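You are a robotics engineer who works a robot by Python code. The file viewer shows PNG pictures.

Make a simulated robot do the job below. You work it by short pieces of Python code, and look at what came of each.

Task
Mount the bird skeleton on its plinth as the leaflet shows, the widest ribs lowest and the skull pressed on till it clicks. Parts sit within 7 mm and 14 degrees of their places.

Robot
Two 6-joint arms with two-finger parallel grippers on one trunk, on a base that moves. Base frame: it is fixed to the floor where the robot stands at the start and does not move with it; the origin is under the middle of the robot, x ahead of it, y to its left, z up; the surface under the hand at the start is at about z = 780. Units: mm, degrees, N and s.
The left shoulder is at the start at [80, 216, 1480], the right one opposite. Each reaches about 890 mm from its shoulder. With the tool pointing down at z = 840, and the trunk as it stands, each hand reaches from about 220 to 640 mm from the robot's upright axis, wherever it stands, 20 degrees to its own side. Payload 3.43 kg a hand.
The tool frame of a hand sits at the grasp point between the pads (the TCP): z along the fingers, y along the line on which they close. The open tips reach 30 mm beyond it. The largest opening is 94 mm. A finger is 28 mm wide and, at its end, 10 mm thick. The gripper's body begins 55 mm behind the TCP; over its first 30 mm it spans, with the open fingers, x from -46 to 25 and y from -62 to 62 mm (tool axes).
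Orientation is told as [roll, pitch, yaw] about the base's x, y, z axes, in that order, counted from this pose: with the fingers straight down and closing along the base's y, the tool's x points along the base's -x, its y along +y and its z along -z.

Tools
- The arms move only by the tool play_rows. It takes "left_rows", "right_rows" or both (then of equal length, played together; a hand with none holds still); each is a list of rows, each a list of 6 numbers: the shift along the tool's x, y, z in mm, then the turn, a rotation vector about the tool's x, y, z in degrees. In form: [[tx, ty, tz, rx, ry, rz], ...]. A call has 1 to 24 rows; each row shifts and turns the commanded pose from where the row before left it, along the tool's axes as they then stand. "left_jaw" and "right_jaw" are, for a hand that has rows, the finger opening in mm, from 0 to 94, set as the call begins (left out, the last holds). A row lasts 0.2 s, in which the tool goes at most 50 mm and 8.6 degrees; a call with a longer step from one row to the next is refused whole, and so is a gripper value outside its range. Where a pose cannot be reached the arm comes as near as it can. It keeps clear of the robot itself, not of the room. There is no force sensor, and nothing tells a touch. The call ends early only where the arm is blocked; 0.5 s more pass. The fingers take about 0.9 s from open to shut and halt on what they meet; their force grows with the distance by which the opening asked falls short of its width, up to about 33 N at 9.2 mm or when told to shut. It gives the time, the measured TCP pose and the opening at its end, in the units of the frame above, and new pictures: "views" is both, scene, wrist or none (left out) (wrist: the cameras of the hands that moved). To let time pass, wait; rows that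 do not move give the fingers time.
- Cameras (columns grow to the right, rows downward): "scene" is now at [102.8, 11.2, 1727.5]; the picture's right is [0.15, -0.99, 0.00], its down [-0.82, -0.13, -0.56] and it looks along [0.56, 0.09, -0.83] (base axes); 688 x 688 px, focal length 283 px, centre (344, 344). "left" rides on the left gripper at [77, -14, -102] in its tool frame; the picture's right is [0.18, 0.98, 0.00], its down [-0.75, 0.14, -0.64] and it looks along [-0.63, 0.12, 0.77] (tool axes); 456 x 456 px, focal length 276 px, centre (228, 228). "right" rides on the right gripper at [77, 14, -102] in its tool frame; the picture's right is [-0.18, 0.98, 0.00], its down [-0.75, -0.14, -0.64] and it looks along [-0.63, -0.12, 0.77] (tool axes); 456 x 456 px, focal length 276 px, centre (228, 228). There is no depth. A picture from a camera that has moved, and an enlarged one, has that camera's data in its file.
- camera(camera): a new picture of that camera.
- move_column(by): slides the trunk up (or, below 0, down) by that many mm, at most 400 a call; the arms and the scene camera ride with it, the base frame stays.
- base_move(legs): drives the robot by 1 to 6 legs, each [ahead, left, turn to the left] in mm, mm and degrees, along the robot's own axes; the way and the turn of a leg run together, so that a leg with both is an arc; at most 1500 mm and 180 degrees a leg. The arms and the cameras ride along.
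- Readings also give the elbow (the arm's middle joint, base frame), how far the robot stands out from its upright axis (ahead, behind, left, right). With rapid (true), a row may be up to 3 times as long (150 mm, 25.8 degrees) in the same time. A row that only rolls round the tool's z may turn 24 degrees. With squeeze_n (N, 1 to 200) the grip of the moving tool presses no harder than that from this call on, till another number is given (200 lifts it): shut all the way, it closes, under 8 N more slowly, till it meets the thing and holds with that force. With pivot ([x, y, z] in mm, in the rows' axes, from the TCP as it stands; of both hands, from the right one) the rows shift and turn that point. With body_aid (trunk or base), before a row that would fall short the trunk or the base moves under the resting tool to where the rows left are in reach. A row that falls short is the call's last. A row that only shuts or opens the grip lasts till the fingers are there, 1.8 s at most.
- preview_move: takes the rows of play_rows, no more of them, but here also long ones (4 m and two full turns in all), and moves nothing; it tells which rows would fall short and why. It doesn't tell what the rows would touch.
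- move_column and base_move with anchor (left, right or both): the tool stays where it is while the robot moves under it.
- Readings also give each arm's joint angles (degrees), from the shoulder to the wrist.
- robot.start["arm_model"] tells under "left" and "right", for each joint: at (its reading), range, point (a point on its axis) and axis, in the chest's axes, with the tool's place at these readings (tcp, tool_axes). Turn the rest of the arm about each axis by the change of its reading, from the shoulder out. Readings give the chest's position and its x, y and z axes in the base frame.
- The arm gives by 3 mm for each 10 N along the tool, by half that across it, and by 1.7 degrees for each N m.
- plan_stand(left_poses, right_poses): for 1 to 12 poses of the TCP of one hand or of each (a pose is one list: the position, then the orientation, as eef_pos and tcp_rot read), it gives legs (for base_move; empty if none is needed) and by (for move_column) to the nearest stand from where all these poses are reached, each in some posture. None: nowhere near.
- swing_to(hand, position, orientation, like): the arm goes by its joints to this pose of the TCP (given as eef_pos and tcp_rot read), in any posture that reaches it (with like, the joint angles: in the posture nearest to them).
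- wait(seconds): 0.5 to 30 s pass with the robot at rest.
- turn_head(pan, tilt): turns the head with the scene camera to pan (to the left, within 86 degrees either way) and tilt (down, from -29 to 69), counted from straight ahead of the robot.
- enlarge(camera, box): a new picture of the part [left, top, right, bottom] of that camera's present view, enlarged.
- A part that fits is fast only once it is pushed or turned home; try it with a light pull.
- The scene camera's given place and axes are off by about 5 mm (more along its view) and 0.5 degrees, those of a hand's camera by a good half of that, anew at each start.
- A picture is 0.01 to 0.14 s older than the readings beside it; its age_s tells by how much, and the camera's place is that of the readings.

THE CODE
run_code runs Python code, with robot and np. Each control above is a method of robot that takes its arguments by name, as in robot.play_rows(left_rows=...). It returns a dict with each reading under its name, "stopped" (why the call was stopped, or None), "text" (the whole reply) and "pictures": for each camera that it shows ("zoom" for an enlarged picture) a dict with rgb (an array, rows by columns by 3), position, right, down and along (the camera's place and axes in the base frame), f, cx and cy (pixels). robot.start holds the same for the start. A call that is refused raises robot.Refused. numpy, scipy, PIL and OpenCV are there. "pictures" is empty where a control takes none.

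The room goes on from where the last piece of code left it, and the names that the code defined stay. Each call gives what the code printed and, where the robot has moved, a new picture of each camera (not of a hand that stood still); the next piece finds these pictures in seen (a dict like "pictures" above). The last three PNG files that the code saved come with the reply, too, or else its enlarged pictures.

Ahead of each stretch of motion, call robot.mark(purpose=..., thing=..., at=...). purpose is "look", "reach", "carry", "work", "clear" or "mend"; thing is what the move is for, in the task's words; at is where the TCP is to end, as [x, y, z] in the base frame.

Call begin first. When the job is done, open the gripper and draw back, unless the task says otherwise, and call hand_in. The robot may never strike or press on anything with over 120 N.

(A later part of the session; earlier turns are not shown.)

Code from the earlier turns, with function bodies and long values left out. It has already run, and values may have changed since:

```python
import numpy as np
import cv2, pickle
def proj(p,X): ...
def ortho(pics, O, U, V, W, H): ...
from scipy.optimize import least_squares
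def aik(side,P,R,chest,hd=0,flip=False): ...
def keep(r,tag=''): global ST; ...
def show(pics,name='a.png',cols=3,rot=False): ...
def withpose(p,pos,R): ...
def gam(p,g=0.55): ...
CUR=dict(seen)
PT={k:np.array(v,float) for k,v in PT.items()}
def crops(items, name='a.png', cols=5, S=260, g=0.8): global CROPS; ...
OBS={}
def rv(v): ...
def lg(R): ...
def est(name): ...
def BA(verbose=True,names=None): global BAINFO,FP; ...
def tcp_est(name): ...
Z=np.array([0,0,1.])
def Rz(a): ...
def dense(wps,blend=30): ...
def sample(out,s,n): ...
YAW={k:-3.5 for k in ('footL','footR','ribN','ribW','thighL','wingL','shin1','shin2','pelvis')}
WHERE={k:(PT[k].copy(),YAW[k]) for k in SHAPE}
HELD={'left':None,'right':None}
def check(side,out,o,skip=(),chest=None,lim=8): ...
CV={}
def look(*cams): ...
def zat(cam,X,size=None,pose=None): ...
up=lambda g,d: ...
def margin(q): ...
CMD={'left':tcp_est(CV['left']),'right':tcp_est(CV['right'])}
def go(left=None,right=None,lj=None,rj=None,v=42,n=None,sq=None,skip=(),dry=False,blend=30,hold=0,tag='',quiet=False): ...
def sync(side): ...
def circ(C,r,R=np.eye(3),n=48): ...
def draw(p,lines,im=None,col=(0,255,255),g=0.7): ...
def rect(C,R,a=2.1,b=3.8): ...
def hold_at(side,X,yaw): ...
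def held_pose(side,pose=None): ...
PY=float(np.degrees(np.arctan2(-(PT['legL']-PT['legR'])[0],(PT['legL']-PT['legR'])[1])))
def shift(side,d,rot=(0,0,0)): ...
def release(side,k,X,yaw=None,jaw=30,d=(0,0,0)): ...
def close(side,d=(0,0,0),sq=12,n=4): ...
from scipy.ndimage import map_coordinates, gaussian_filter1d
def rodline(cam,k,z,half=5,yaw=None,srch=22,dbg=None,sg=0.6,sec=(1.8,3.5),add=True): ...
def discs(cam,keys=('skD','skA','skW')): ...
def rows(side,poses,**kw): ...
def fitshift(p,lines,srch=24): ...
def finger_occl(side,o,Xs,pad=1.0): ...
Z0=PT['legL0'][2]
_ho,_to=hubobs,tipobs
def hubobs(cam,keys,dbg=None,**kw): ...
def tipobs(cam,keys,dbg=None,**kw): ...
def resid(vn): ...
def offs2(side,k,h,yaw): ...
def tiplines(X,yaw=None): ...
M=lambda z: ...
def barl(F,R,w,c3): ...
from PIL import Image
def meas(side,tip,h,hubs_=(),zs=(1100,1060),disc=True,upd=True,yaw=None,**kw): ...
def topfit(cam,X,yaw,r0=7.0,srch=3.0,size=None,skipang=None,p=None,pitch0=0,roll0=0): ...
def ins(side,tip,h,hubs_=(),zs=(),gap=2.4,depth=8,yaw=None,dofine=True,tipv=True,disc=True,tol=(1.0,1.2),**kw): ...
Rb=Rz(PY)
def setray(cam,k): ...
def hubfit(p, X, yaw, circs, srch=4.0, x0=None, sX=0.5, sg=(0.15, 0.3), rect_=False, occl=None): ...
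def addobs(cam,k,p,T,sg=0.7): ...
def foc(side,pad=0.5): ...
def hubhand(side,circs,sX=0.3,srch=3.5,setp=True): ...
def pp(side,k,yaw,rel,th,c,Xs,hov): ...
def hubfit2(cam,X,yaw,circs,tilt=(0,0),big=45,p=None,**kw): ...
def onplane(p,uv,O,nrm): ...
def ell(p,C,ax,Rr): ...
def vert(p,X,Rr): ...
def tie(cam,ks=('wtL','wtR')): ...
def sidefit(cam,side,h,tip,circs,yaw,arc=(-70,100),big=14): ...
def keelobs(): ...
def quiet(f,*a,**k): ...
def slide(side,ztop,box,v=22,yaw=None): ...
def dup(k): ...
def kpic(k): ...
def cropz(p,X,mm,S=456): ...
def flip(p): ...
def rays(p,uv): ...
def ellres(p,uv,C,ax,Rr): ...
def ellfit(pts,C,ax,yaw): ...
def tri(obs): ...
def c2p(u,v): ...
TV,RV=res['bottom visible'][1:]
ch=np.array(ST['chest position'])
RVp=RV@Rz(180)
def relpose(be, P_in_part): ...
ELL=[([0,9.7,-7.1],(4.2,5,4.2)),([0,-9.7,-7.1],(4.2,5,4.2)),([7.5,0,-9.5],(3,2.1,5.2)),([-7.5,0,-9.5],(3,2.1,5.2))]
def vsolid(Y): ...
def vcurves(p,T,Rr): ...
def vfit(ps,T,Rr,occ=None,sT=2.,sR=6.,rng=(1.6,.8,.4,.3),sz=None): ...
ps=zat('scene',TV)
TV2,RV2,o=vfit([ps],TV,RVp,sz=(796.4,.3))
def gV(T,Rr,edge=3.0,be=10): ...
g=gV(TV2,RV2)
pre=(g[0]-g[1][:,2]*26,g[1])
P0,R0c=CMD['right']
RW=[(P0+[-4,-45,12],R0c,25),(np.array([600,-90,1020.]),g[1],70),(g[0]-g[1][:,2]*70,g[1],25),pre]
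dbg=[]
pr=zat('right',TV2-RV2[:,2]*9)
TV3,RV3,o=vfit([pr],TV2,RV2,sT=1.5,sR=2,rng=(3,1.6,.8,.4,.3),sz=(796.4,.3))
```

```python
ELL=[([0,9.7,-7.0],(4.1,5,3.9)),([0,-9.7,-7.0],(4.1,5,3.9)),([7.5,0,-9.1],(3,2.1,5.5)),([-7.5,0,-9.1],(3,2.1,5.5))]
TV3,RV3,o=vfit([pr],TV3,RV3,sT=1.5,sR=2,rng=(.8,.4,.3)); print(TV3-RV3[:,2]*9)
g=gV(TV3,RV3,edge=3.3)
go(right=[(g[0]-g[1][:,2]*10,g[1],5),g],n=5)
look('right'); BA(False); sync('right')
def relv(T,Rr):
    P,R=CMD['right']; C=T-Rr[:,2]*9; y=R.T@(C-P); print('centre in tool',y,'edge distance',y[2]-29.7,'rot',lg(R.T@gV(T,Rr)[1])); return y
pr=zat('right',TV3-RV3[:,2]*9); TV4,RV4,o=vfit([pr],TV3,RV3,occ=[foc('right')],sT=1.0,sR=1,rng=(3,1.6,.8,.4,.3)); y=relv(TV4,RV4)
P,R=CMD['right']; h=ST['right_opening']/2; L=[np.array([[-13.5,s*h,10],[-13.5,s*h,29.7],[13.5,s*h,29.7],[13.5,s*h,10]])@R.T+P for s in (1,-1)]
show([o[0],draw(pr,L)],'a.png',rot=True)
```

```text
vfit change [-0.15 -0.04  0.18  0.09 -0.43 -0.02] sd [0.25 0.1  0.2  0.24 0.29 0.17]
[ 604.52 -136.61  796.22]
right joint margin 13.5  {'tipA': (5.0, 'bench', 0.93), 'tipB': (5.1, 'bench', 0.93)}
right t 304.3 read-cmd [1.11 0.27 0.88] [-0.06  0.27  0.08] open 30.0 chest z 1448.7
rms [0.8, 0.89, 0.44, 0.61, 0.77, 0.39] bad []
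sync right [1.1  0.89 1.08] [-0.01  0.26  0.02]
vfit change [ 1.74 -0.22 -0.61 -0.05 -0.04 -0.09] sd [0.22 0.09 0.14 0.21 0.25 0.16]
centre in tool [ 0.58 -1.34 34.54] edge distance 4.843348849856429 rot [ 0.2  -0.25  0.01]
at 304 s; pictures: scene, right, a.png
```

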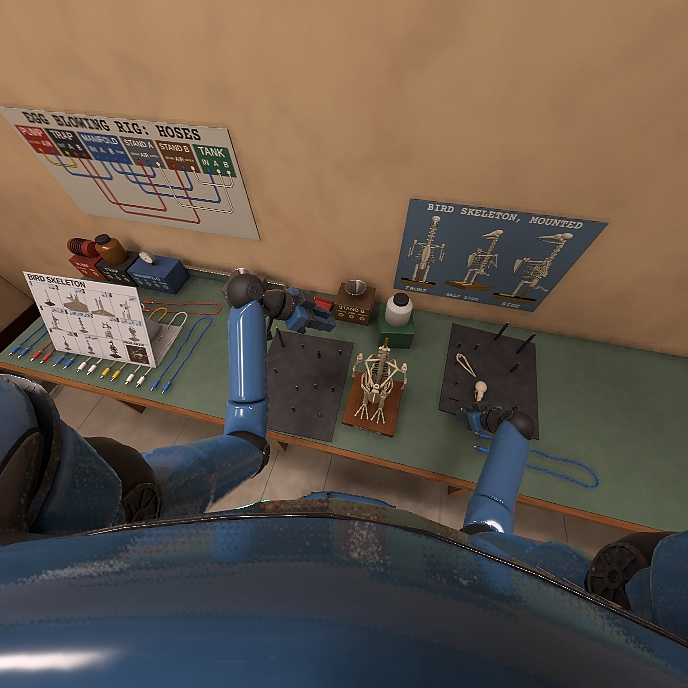

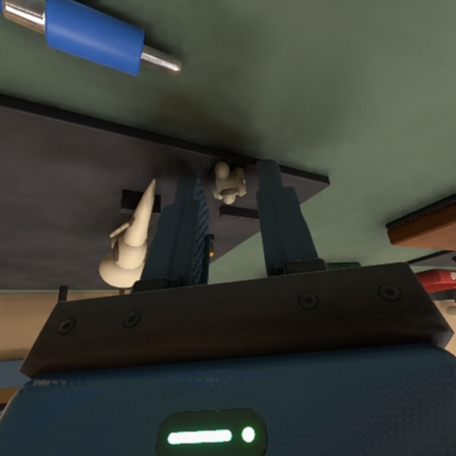

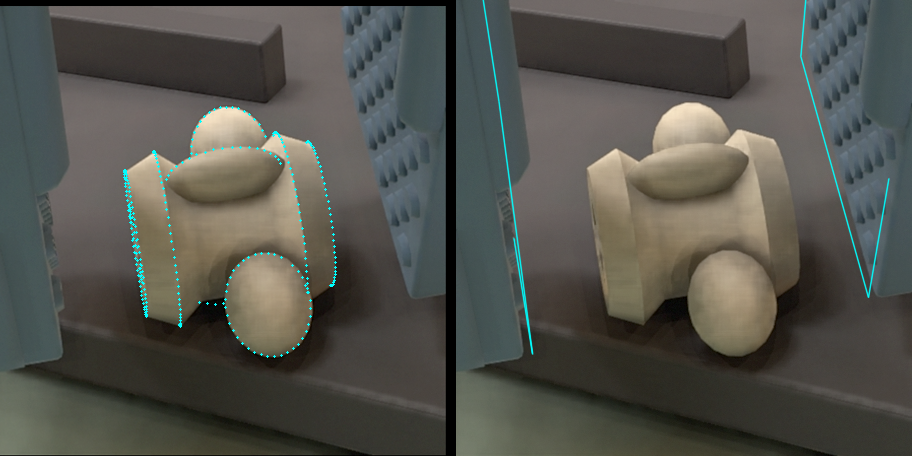

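```python
P,R=CMD['right']; rows('right',[(P+R@[0.3,-1.3,2.1],R)])
look('right'); BA(False); sync('right')
pr=zat('right',TV4-RV4[:,2]*9); TV5,RV5,o=vfit([pr],TV4,RV4,occ=[foc('right')],sT=2.0,sR=1,rng=(3,1.6,.8,.4,.3,.3)); y=relv(TV5,RV5); print(TV5-RV5[:,2]*9)
show(o,'a.png',rot=True)
```

```text
right t 304.8 read-cmd [-0.73 -0.58 -0.91] [-0.13 -0.03  0.01] open 30.0  
rms [0.8, 0.89, 0.44, 0.61, 0.77, 0.39] bad []
sync right [-1.04 -0.2   0.  ] [-0.05  0.01 -0.01]
vfit change [-0.17 -0.61 -0.43  0.21  0.03  0.18] sd [0.21 0.08 0.13 0.2  0.25 0.16]
centre in tool [-0.03 -0.77 33.07] edge distance 3.3671657000332793 rot [-0.11 -0.35 -0.04]
[ 606.08 -137.45  795.2 ]
at 305 s; pictures: scene, a.png
```

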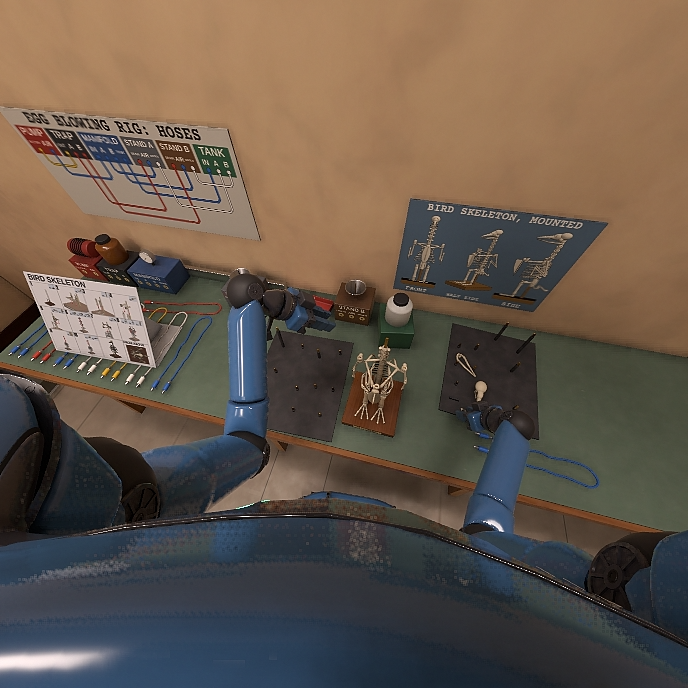

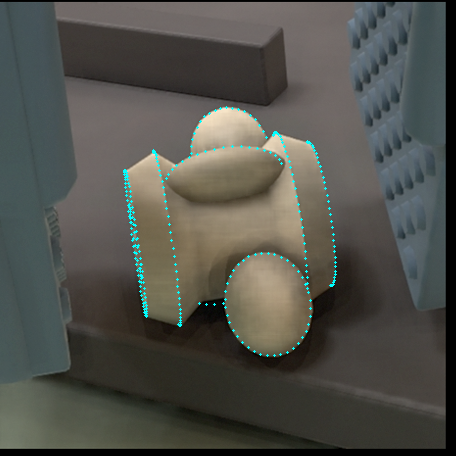

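```python
P,R=CMD['right']; close('right',d=R@[0,-0.7,0.6],sq=12,n=5)
look('right'); BA(False); sync('right')
pr=zat('right',TV5-RV5[:,2]*9); TV6,RV6,o=vfit([pr],TV5,RV5,occ=[foc('right',0.3)],sT=2.0,sR=2,rng=(2.5,1.6,.8,.4,.3,.3)); y=relv(TV6,RV6); print(TV6-RV6[:,2]*9)
show([o[0],gam(pr,.6)],'a.png',rot=True)
```

```text
closed 307.4 17.7
rms [0.8, 0.89, 0.44, 0.61, 0.78, 0.39] bad []
sync right [-0.45  0.23  0.17] [0.05 0.06 0.01]
vfit change [-0.98  0.31  1.49 -0.19 -0.44 -0.21] sd [0.26 0.1  0.17 0.25 0.2  0.16]
centre in tool [-0.29  0.2  31.16] edge distance 1.4625512075636848 rot [ 0.38 -0.69 -0.05]
[ 605.12 -137.13  796.63]
at 307 s; pictures: scene, right, a.png
```

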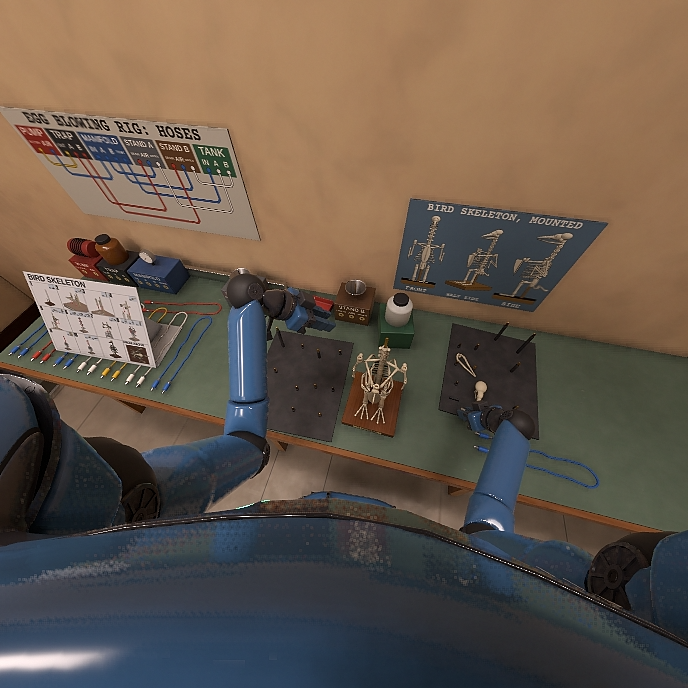

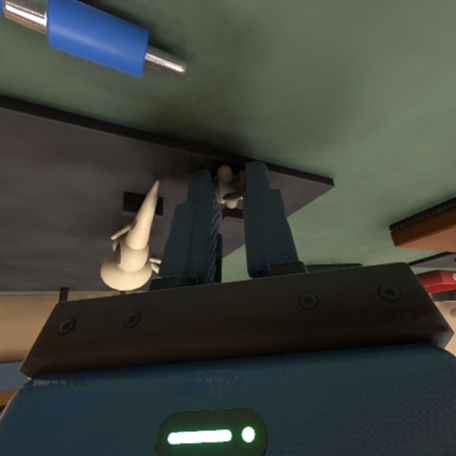

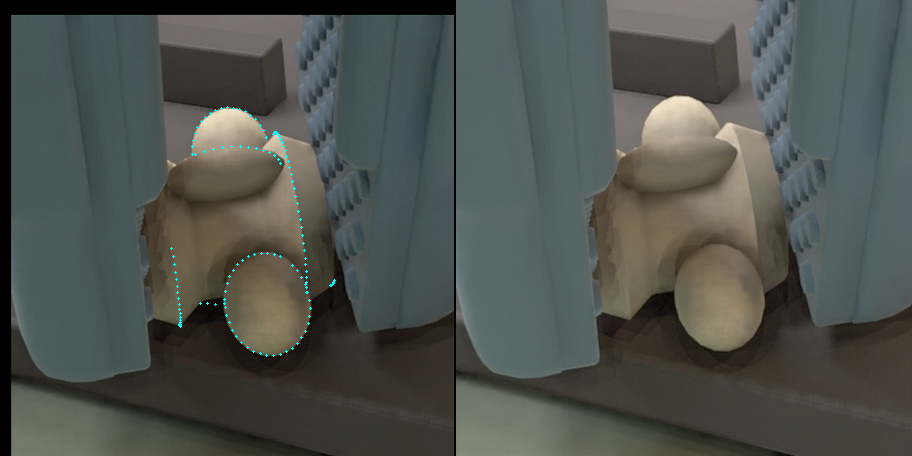

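```python
look('left','scene','right'); hubobs('left',['jaw']); tipobs('left',['main']); tipobs('scene',['main']); hubobs('scene',['jaw']); discs('scene'); BA(False)
C=TV6-RV6[:,2]*9; print(proj(withpose(CUR['left'],*est(CV['left'])),C))
ims=[]
for cam in ('left','scene'):
    try: ims.append(gam(cropz(zat(cam,C),C,30),.7))
    except Exception as e: print(cam,e)
prc=zat('right',C); ims.append(gam(cropz(prc,C,14),.55)[::-1,::-1])
show(ims,'a.png')
```

```text
discs ['skD', 'skA', 'skW']
rms [0.8, 0.89, 0.44, 0.62, 0.78, 0.39] bad []
[83.37 36.4 ]
at 307 s; pictures: a.png
```

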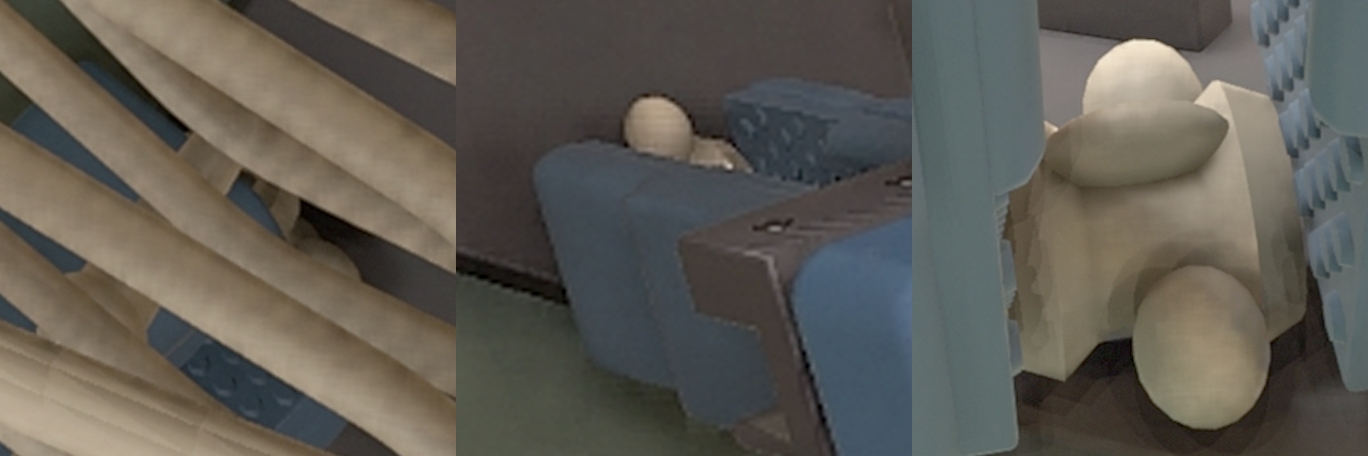

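```python
def edges_at(p,U,N_,R_):
    im=np.log(p['rgb'].astype(np.float32)+15); ss=np.arange(-R_-3,R_+3.01,.2); Qq=U[:,None]+ss[None,:,None]*N_[:,None]-.5
    pr=np.stack([map_coordinates(im[...,j],[Qq[...,1],Qq[...,0]],order=1,mode='nearest') for j in range(3)],-1); g=np.linalg.norm(gaussian_filter1d(pr,4,axis=1,order=1),axis=2); g[:,np.abs(ss)>R_]=0
    j=g.argmax(1); return U+ss[j][:,None]*N_,g[np.arange(len(j)),j]
data=[]
for k in ('sk_r5','sk_r4'):
    p=kpic(k); T_,R_,o=vfit([p],PT['vD'],Rz(YAW['vD']),sT=.25,sR=.5,rng=(.8,.4,.3))
    for s in (1,-1):
        c=np.array([0,9.7*s,-7.0]); cam=R_.T@(p['position']-T_); l=ell(dict(position=cam),c,(4.1,5,3.9),np.eye(3)); Mi=(l[1:]+l[:-1])/2; k_=Mi[:,1]*s>9.0
        u=proj(p,Mi@R_.T+T_); t=proj(p,l[1:]@R_.T+T_)-proj(p,l[:-1]@R_.T+T_); t/=np.linalg.norm(t,axis=1)[:,None]; e,g_=edges_at(p,u[k_],np.c_[t[:,1],-t[:,0]][k_],4); data.append((p,e[g_>.006],T_,R_,s))
f=lambda x:np.concatenate([ellres(p,e,T_+R_@[0,x[0]*s,x[1]],x[2:5],R_) for p,e,T_,R_,s in data]+[[(x[2]-x[4])/20]])
s=least_squares(f,[9.7,-7,4.1,5,3.9],loss='soft_l1',f_scale=.05); print(s.x.round(2),np.sqrt(np.mean(s.fun**2)))
ELL[0]=([0,s.x[0],s.x[1]],tuple(s.x[2:])); ELL[1]=([0,-s.x[0],s.x[1]],tuple(s.x[2:]))
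P,R=tcp_est(CV['right']); sync('right')
def myocc(X):
    u=proj(prc,X); Y=(X-P)@R; return finger_occl('right',ST['right_opening']+5.5,Y,0)
ims=[]
for sR in (0.1,2.):
    Rprev=R@(CMD['right'][1].T@RV5)
    TV7,RV7,o=vfit([prc],TV6,RV5,occ=[myocc],sT=3.0,sR=sR,rng=(2.5,1.6,.8,.4,.3,.25,.25)); relv(TV7,RV7); ims+=o
show(ims,'a.png',rot=True)
```

```text
vfit change [ 0.02  0.04  0.05  0.06 -0.02 -0.05] sd [0.06 0.17 0.06 0.22 0.17 0.34]
vfit change [-0.05 -0.09  0.06  0.2  -0.07 -0.14] sd [0.06 0.16 0.1  0.21 0.17 0.33]
[ 9.67 -6.94  4.51  5.07  3.98] 0.09377740596126738
sync right [ 0.   -0.   -0.01] [ 0. -0.  0.]
vfit change [ 1.02  0.4  -0.75  0.02  0.02 -0.03] sd [0.19 0.07 0.12 0.09 0.09 0.09]
centre in tool [-0.9   0.11 32.27] edge distance 2.5680665530797633 rot [-0.05 -0.38 -0.02]
vfit change [ 1.05  0.39 -0.79  0.09  0.07 -0.2 ] sd [0.21 0.08 0.13 0.22 0.25 0.19]
centre in tool [-0.93  0.09 32.31] edge distance 2.6115739064494043 rot [-0.05 -0.36  0.17]
at 307 s; pictures: a.png
```

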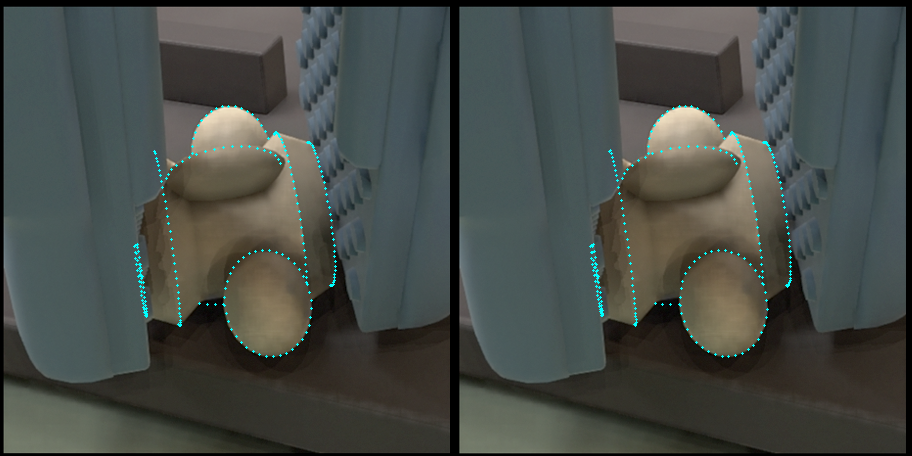

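```python
def grip2(side,k,T,Rr):
    P,R=CMD[side]; HELD[side]=(k,R.T@(T-P),R.T@Rr); WHERE.pop(k,None)
grip2('right','vD',TV7,RV7)
def vhand(side='right',sT=.6,sR=2.):
    look(side); P,R=tcp_est(CV[side]); k,hp,hR=HELD[side]; T,Rr=P+R@hp,R@hR; p=zat(side,T-Rr[:,2]*9)
    T2,R2,o=vfit([p],T,Rr,occ=[lambda X:finger_occl(side,ST[side+'_opening']+5.5,(X-P)@R,0)],sT=sT,sR=sR,rng=(1.6,.8,.4,.3,.25)); print('in-hand move',R.T@(T2-T),R.T@lg(R2@Rr.T),'opening',ST[side+'_opening']); return (k,R.T@(T2-P),R.T@R2),o[0]
hv=hold_at('right',PT['main']+Z*(18+15),PY)
robot.mark(purpose='mend',thing='neck vertebra',at=hold_at('right',M(Z0+313),PY)[0].round(1).tolist())
go(right=[up(CMD['right'],22)],n=4)
h,o=vhand()
P0,R0c=CMD['right']; Rm=R0c@rv(lg(R0c.T@hv[1])*0.55)
RW=[(np.array([600,-60,1060.]),Rm,80),(*hold_at('right',PT['main']+[-6,-55,46],PY),25),(*up(hv,7),5),hv]
go(right=RW,dry=True); show([o],'a.png',rot=True)
pl=dense([CMD['right']]+RW); print([aik('right',*q,np.array(ST['chest position'])).round(0).tolist() for q in sample(*pl,8)])
```

```text
right joint margin 14.6  {'tipA': (3.8, 'bench', 0.0), 'tipB': (3.8, 'bench', 0.0)}
right t 308.6 read-cmd [-0.31 -0.31 -0.65] [-0.1   0.03 -0.04] open 17.7 chest z 1448.7
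vfit change [ 0.08  0.04 -0.   -0.19  0.23  0.02] sd [0.19 0.07 0.12 0.21 0.24 0.18]
in-hand move [-0.08  0.    0.05] [ 0.05  0.29 -0.05] opening 17.7
right joint margin 7.7  {'tipA': (3.5, 'main', 0.99)}
rows 19 {'right': (584, array([30.2, 13.9, 21.9,  4.7,  2.3,  5.1]))} every row is in reach
[[24.0, -8.0, 0.0, 100.0, 21.0, -67.0, -59.0], [18.0, -14.0, 0.0, 113.0, 16.0, -61.0, -60.0], [11.0, -19.0, 0.0, 122.0, 9.0, -55.0, -61.0], [2.0, -22.0, 0.0, 129.0, -1.0, -47.0, -59.0], [-11.0, -24.0, 0.0, 132.0, -21.0, -40.0, -50.0], [-24.0, -24.0, 0.0, 132.0, -44.0, -37.0, -39.0], [-35.0, -20.0, 0.0, 130.0, -63.0, -38.0, -33.0], [-43.0, -15.0, 0.0, 124.0, -70.0, -44.0, -27.0]]
at 309 s; pictures: scene, right, a.png
```

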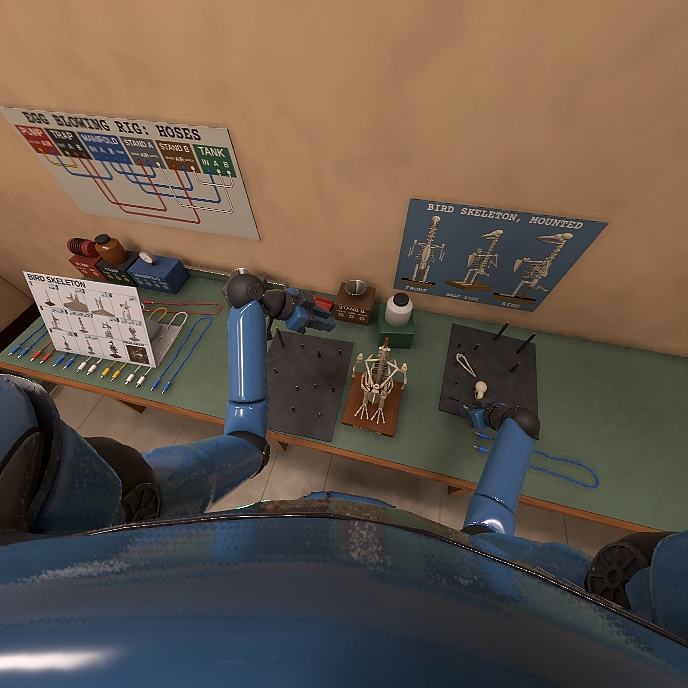

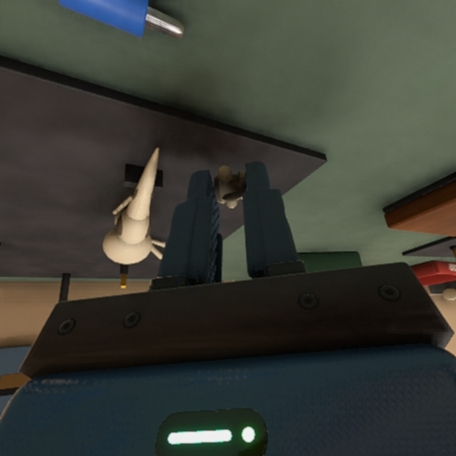

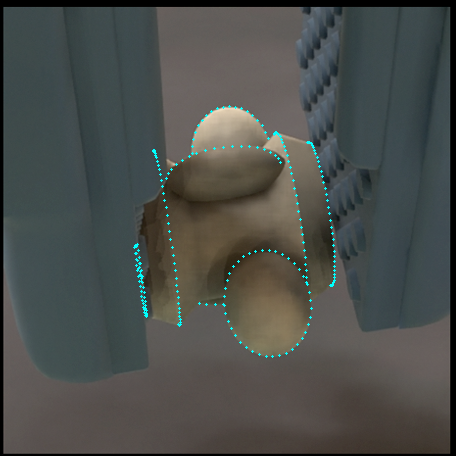

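```python
hv=hold_at('right',PT['main']+Z*(18+16),PY)
RW=[(np.array([600,-60,1060.]),Rm,80),(*hold_at('right',PT['main']+[-6,-55,47],PY),25),(*up(hv,7),5),hv]
go(right=RW,n=21)
h,o=vhand(); look('left','scene'); dbg=[]
tipobs('right',['main'],dbg); rodline('right','main',1105,dbg=dbg,half=4); tipobs('left',['main'],dbg); rodline('left','main',1100,dbg=dbg,half=4); hubobs('left',['jaw']); rodline('scene','main',1095,dbg=dbg,half=3); hubobs('scene',['jaw']); discs('scene')
X,Rp=held_pose('right'); 
crops(dbg,'b.png',S=200); show([o[::-1,::-1],gam(zat('left',X-Z*22),.7)[::-1,::-1],gam(cropz(zat('scene',X),X-Z*10,30),.7)],'a.png')
```

```text
right joint margin 7.7  {'tipA': (4.5, 'main', 0.99)}
right t 313.2 read-cmd [ 0.5   0.19 -0.1 ] [-0.33 -0.07 -0.12] open 17.7 chest z 1448.7
vfit change [ 0.29 -0.02 -0.04 -0.02  0.43 -1.01] sd [0.19 0.13 0.02 0.13 0.19 0.25]
in-hand move [0.03 0.04 0.29] [-0.44  1.   -0.01] opening 17.7
discs ['skD', 'skA', 'skW']
at 313 s; pictures: scene, right, b.png, a.png
```

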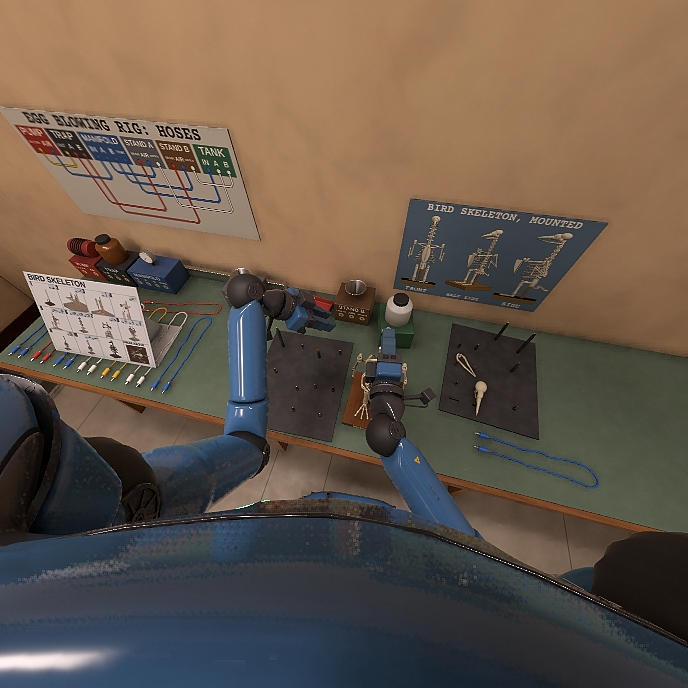

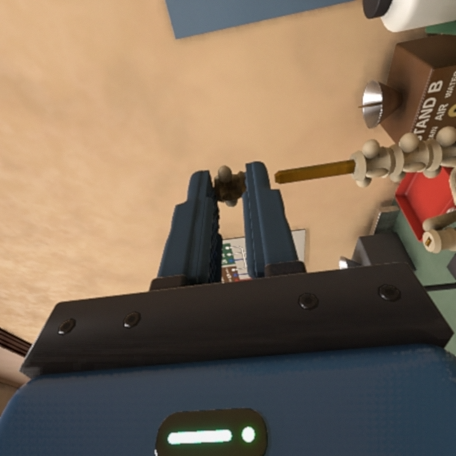

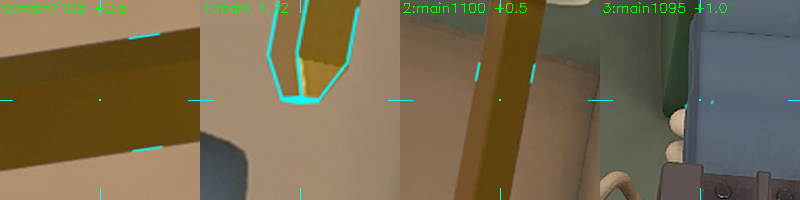

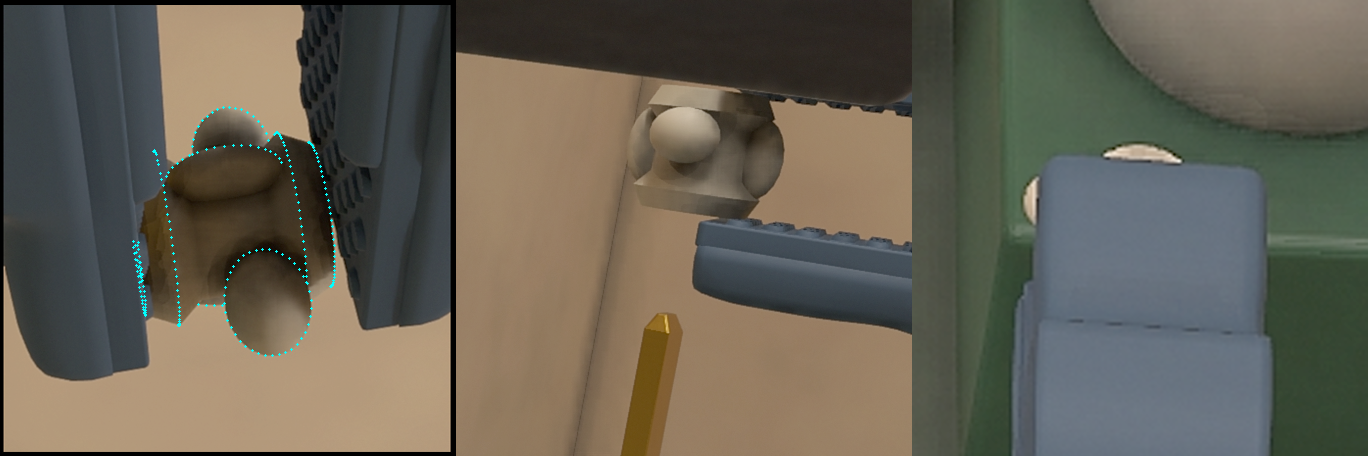

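```python
for k in list(OBS):
    if k[0]==CV['scene'] and k[1].startswith('main@'): OBS.pop(k)
def vboth(tipr=True):
    dbg=[]
    if tipr: _to('right',['main'],dbg,srch=30)
    discs('right'); BA(False); sync('right'); X,Rp=held_pose('right'); P,R=CMD['right']; C=X-Rp[:,2]*9
    pr=zat('right',C); pl=zat('left',C-Z*8); occr=lambda X:finger_occl('right',ST['right_opening']+5.5,(X-P)@R,0); occl=lambda X:foc('left',1)(X)|(np.abs((X-C)[:,2])>8.3)
    T2,R2,o=vfit([pr,pl],X,Rp,occ=[occr,occl],sT=1.5,sR=2,rng=(1.6,.8,.4,.3,.25)); HELD['right']=('vD',R.T@(T2-P),R.T@R2)
    y=R.T@(T2-R2[:,2]*9-P); print('centre in tool',y,'edge',y[2]-29.7,'beta',np.degrees(np.arctan2((R2.T@R[:,2])[1],(R2.T@R[:,2])[0])))
    print('offs',offs2('right','main',18,PY),resid(CV['right']),resid(CV['left']))
    h=ST['right_opening']/2+.7; L=[np.array([[-13.5,h,10],[-13.5,h,29.7],[13.5,h,29.7],[13.5,h,10]])@R.T+P,np.array([[-13.5,h,29.7],[-13.5,h+8,29.7]])@R.T+P]
    o.append(draw(pl,tiplines(PT['main']),draw(pl,L),(255,0,0))); show(o,'a.png',rot=True)
    if dbg: crops(dbg,'b.png',S=200)
vboth()
```

```text
discs []
rms [0.8, 0.89, 0.44, 0.65, 0.8, 0.38] bad []
sync right [-0.33  1.17 -0.44] [-0.34 -0.08 -0.03]
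vfit change [-0.66 -0.3  -0.05  0.4  -0.18 -0.99] sd [0.05 0.05 0.01 0.1  0.13 0.26]
centre in tool [-0.72  0.14 31.67] edge 1.974861438447192 beta 10.630311640618652
offs (array([-1.05,  0.8 , 15.25]), array([ 0.09, -0.25, -1.02])) {'main@r149_1105': [0.0, 0.0], 'main': [0.2, 0.2]} {'main': [0.3, -0.0], 'main@l150_1100': [-0.2, -0.0], 'jaw': [0.1, 0.1]}
at 313 s; pictures: a.png, b.png
```

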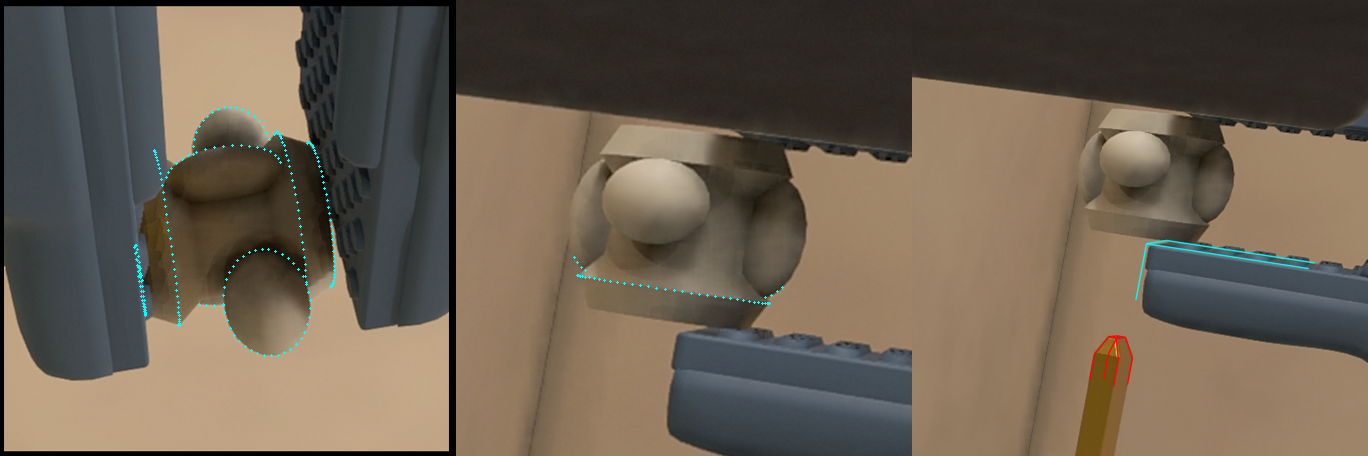

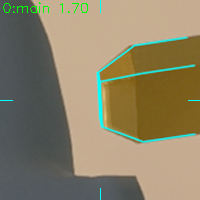

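```python
def vboth(tipr=True):
    dbg=[]
    if tipr: _to('right',['main'],dbg,srch=30)
    BA(False); sync('right'); X,Rp=held_pose('right'); P,R=CMD['right']; C=X-Rp[:,2]*9
    pr=zat('right',C); pl=zat('left',C-Z*8); occr=lambda X:finger_occl('right',ST['right_opening']+5.5,(X-P)@R,0); occl=lambda X:(np.abs((X-C)[:,2])>8.3)
    T2,R2,o=vfit([pr,pl],X,Rp,occ=[occr,occl],sT=1.5,sR=2,rng=(1.6,.8,.4,.3,.25)); HELD['right']=('vD',R.T@(T2-P),R.T@R2)
    y=R.T@(T2-R2[:,2]*9-P); print('centre in tool',y,'edge',y[2]-29.7,'beta',np.degrees(np.arctan2((R2.T@R[:,2])[1],(R2.T@R[:,2])[0])))
    print('offs',offs2('right','main',18,PY))
    h=ST['right_opening']/2+.9; L=[np.array([[-13.5,h,29.7],[-13.5,h+6,29.7]])@R.T+P]; s,sc=fitshift(pl,L,8); k=np.linalg.norm(proj(pl,C+R[:,2])-proj(pl,C)); print('finger end seen vs model (mm along tool)',s@(proj(pl,C+R[:,2])-proj(pl,C))/k**2)
    q=cropz(pl,C-Z*12,18); o.append(draw(q,tiplines(PT['main']),draw(q,L+[rect(T2-R2[:,2]*18,R2)]),(255,0,0))); show(o,'a.png',rot=True)
vboth(False)
```

```text
rms [0.8, 0.89, 0.44, 0.65, 0.8, 0.38] bad []
sync right [ 0. -0.  0.] [ 0. -0. -0.]
vfit change [ 0.05  0.03 -0.01 -0.05  0.22 -0.03] sd [0.04 0.04 0.01 0.1  0.14 0.21]
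centre in tool [-0.74  0.15 31.69] edge 1.9914091729964412 beta 10.659339630829859
offs (array([-1.07,  0.81, 15.24]), array([ 0.01, -0.04, -1.05]))
finger end seen vs model (mm along tool) -0.5432235349639374
at 313 s; pictures: a.png
```

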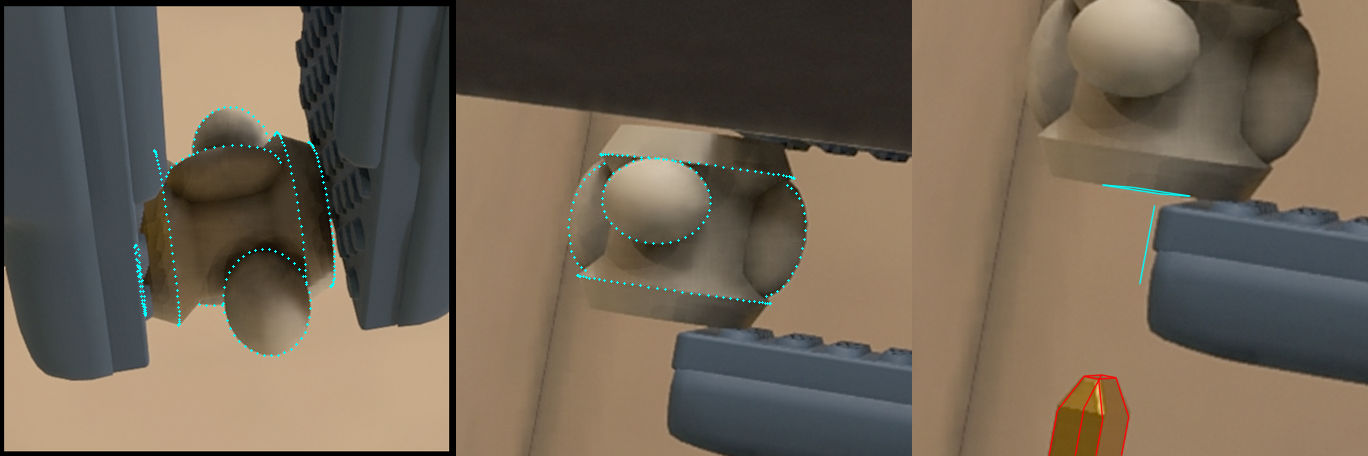

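```python
rows('right',[shift('right',[0.5,-0.8,-z]) for z in (2,4.5,6.5)])
def vlook():
    look('right','left'); rodline('right','main',1105,half=4); rodline('left','main',1100,half=4); _to('left',['main'],None,srch=12) if offs2('right','main',18,PY)[0][2]>10 else None; hubobs('left',['jaw']); vboth(False)
vlook()
```

```text
right t 314.1 read-cmd [ 0.63 -0.63 -0.87] [ 0.01  0.01 -0.09] open 17.7  
rms [0.8, 0.88, 0.44, 0.64, 0.8, 0.38] bad []
sync right [ 0.25 -0.35 -0.19] [ 0.    0.06 -0.04]
vfit change [ 0.11  0.05  0.14  0.6  -0.46  0.09] sd [0.04 0.04 0.01 0.11 0.15 0.22]
centre in tool [-0.87  0.01 31.88] edge 2.183931117186443 beta 10.57152782260221
offs (array([-0.06, -0.06,  8.64]), array([ 0.65, -0.35, -1.  ]))
finger end seen vs model (mm along tool) -0.42063706929164585
at 314 s; pictures: scene, right, a.png
```

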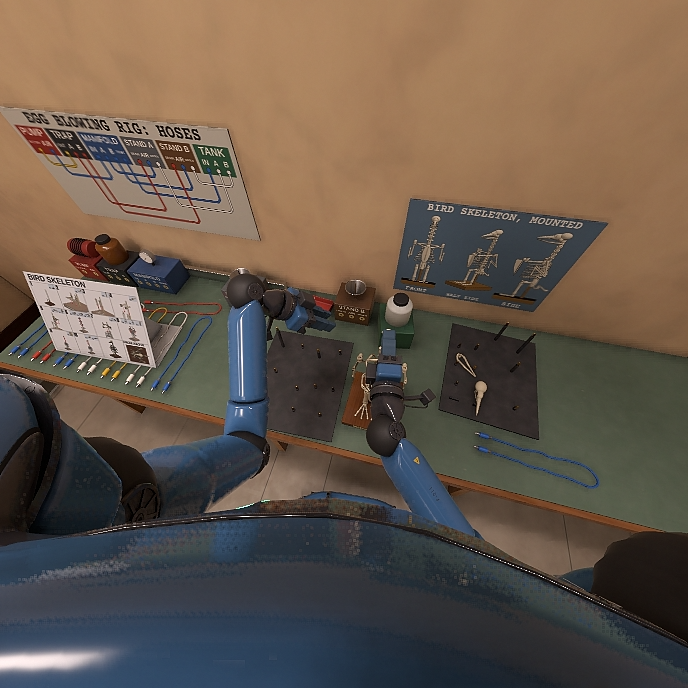

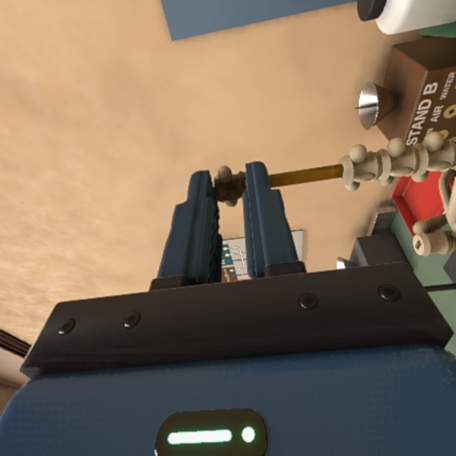

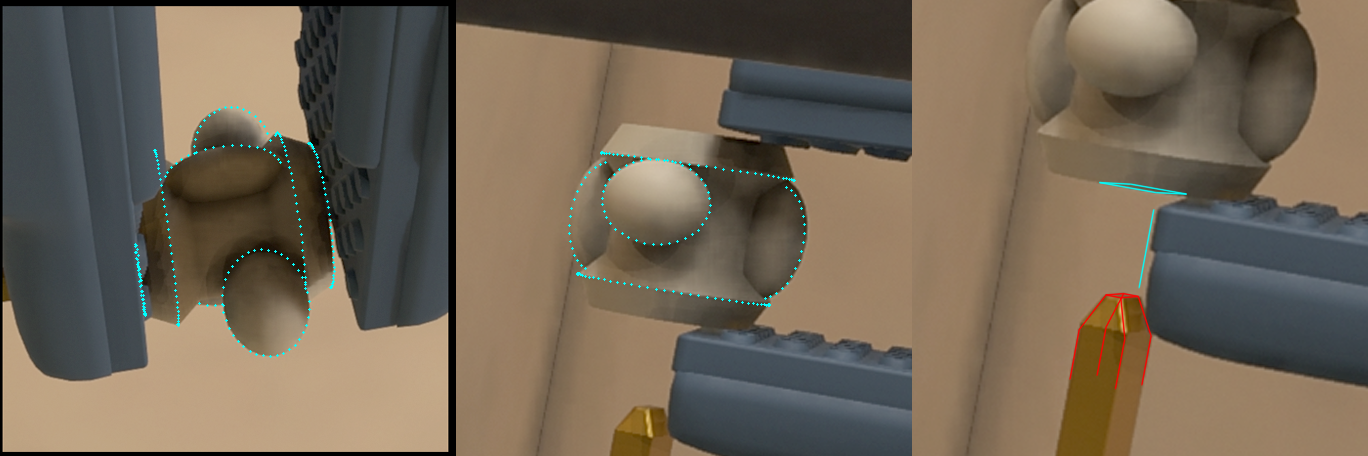

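```python
rows('right',[shift('right',[-0.15,0,-z]) for z in (3,6,8.5,11,13.5,16)])
vlook()
```

```text
right t 315.6 read-cmd [0.23 0.2  0.02] [ 0.11 -0.05 -0.16] open 17.7  
rms [0.79, 0.88, 0.44, 0.64, 0.8, 0.38] bad []
sync right [-0.06  0.37  0.49] [ 0.09 -0.04 -0.07]
vfit change [ 0.29  0.32 -0.31 -2.06  1.26 -0.45] sd [0.04 0.04 0.01 0.11 0.16 0.23]
centre in tool [-0.87  0.31 31.97] edge 2.2749569233235043 beta 11.007792186780636
offs (array([-0.37, -0.06, -7.18]), array([-1.47,  0.6 , -1.52]))
finger end seen vs model (mm along tool) 0.010257007925629225
at 316 s; pictures: scene, right, a.png
```

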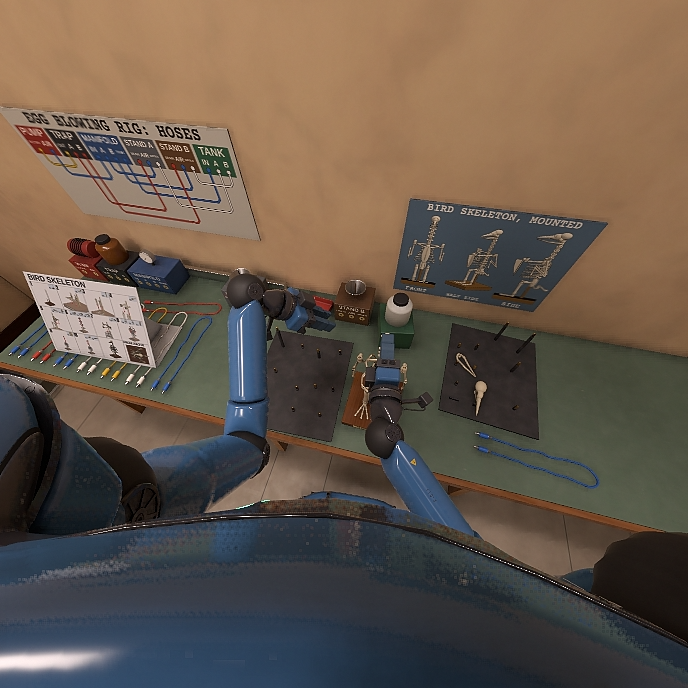

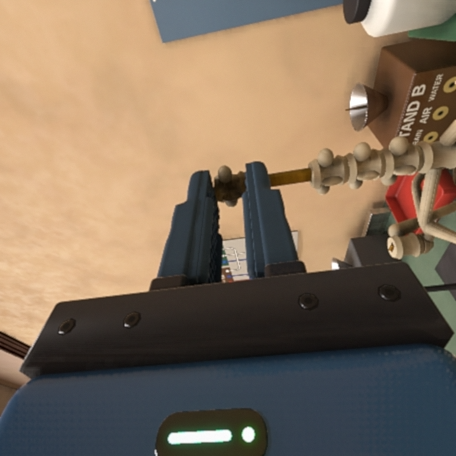

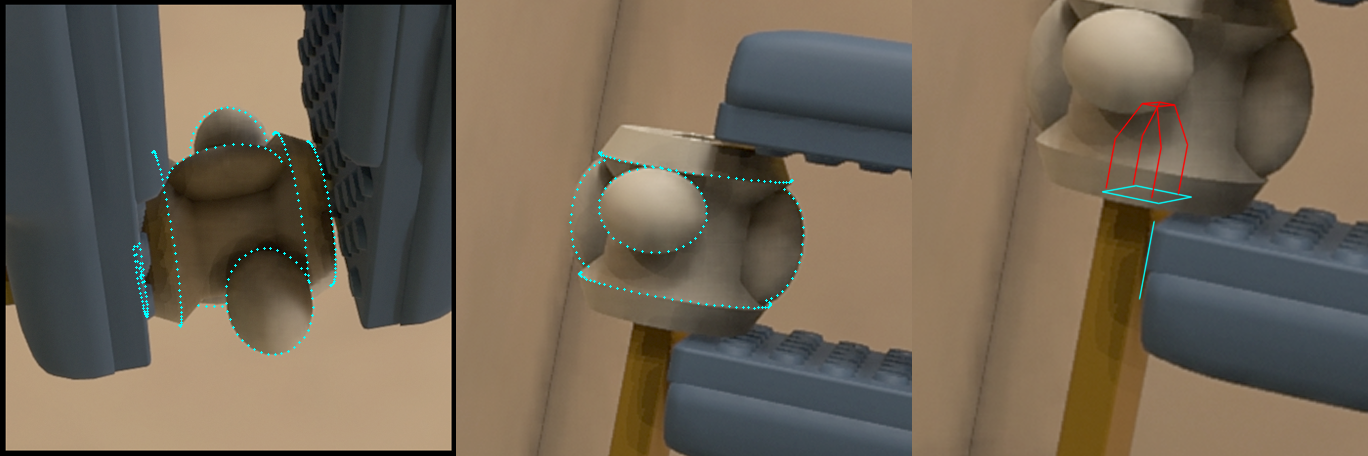

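```python
X,Rp=held_pose('right'); dz=(X[2]-18)-(Z0+282.5+10+2.4+2.2); print('down',dz)
tgt=shift('right',[0,0,-dz]); check('right',[CMD['right'],tgt,(tgt[0]-tgt[1][:,2]*25,tgt[1])],23,skip=('main',))
rows('right',[shift('right',[0,0,-dz*t]) for t in (.15,.4,.65,.88,1)])
look('left'); ims=[gam(zat('left',M(Z0+298)),.7)]
release('right','vD',M(Z0+300.5),jaw=22.5)
look('left'); ims.append(gam(zat('left',M(Z0+298)),.7))
show(ims,'a.png',rot=True)
```

```text
down 21.02467787757473
right joint margin 3.5 (array([-47., -19.,   0., 119., -81., -46., -14.]), 0.67) {}
right t 317.0 read-cmd [-0.41  0.13 -0.74] [ 0.02 -0.01  0.02] open 17.7  
released 317.8 22.7
at 318 s; pictures: scene, right, a.png
```

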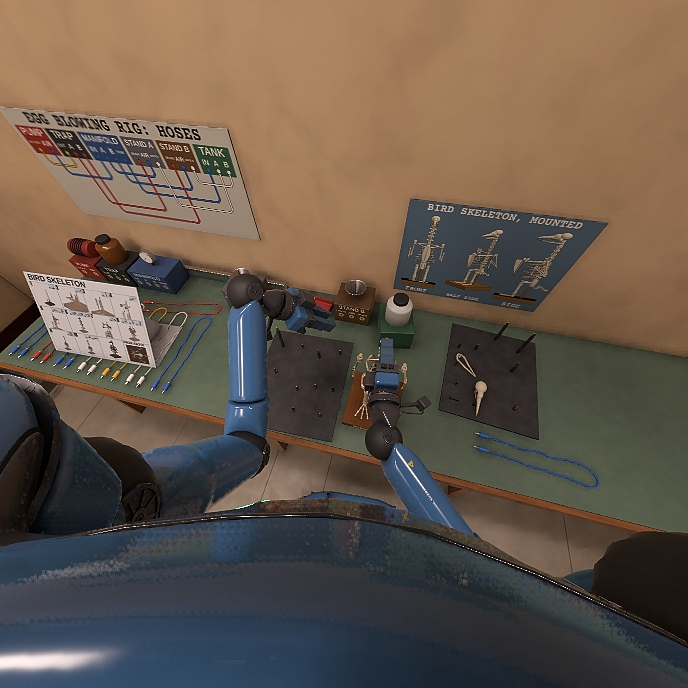

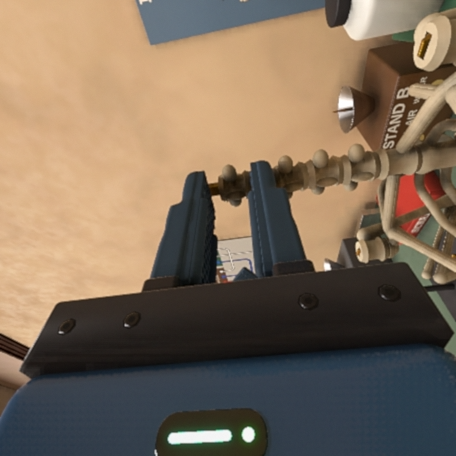

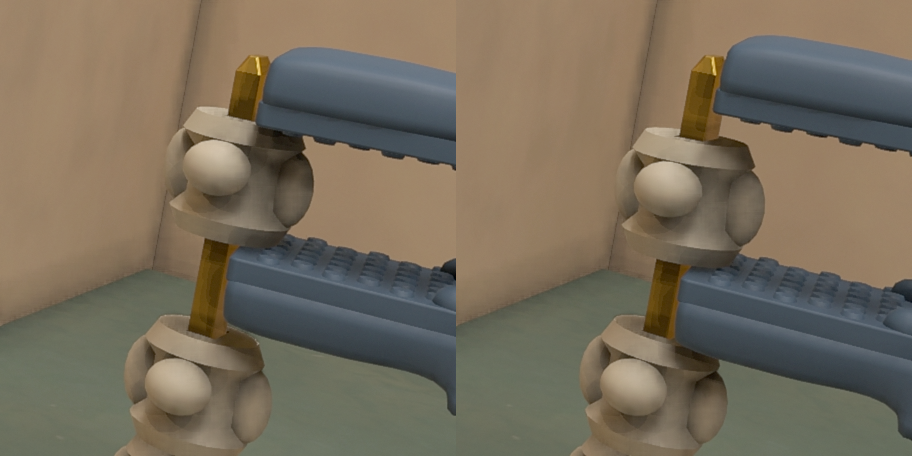

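```python
Rj=Rz(YAW['jaw']); J0=PT['jaw']; print(J0)
JP=[cropz(kpic('jaw_s1'),J0+Rj@[-35,0,-5],55),cropz(kpic('jaw_s2'),J0+Rj@[-35,0,-5],55),flip(kpic('jaw_r1')),flip(kpic('jaw_r3')),flip(kpic('jaw_r4')),flip(kpic('jaw_r5'))]
show([gam(p,.75) for p in JP],'a.png')
im=gam(ortho([kpic('jaw_s1')],J0+Rj@[20,35,-5.5],Rj@[0,-.15,0],Rj@[-.15,0,0],466,760),.8)
im2=gam(ortho([kpic('jaw_r3')],J0+Rj@[20,35,-5.5],Rj@[0,-.15,0],Rj@[-.15,0,0],466,760),.8)
for I_ in (im,im2):
  for a in np.arange(-90,21,10):
    for b in np.arange(-30,31,10): cv2.drawMarker(I_,(int((35-b)/.15),int((20-a)/.15)),(0,255,255) if a and b else (255,0,0),cv2.MARKER_CROSS,5,1)
show([im,im2],'b.png'); print({k:v for k,v in ST.items() if 'stand' in k or 'ahead' in k or 'base' in k or 'out' in k})
print(ST['text'][-900:])
```

```text
[ 826.5  -140.47  798.42]
{"right joints allow a turn about the tool's z of": [180.0, -150.0], 'stands out': [570.0, 403.0, 360.0, 360.0]}
time: 317.8
left_eef_pos: [661.7, 316.6, 1133.3]
left_tcp_rot: [-0.2, -44.9, -61.9]
left_opening: 27.7
left_joint angles: [7.3, 13.4, 0.0, 116.0, 43.1, -104.8, -48.2]
left_elbow: [327.0, 411.1, 1103.6]
right_eef_pos: [596.6, 148.9, 1110.7]
right_tcp_rot: [-90.0, 0.5, 92.4]
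right_opening: 22.7
right_joint angles: [-43.5, -16.0, 0.0, 116.4, -78.4, -41.9, -16.0]
right_elbow: [158.7, -78.0, 1091.6]
right joints allow a turn about the tool's z of: [180.0, -150.0]
trunk travel left (down, up): [-781.0, 59.0]
robot x, y, heading: [125.6, 181.3, -0.4]
stands out: [570.0, 403.0, 360.0, 360.0]
chest position: [127.7, 181.5, 1448.7]
chest axes: [[1.0, -0.0027, -0.0001], [0.0027, 1.0, 0.0], [0.0001, 0.0, 1.0]]
head pan, tilt: [8.7, 55.8]
at 318 s; pictures: a.png, b.png
```

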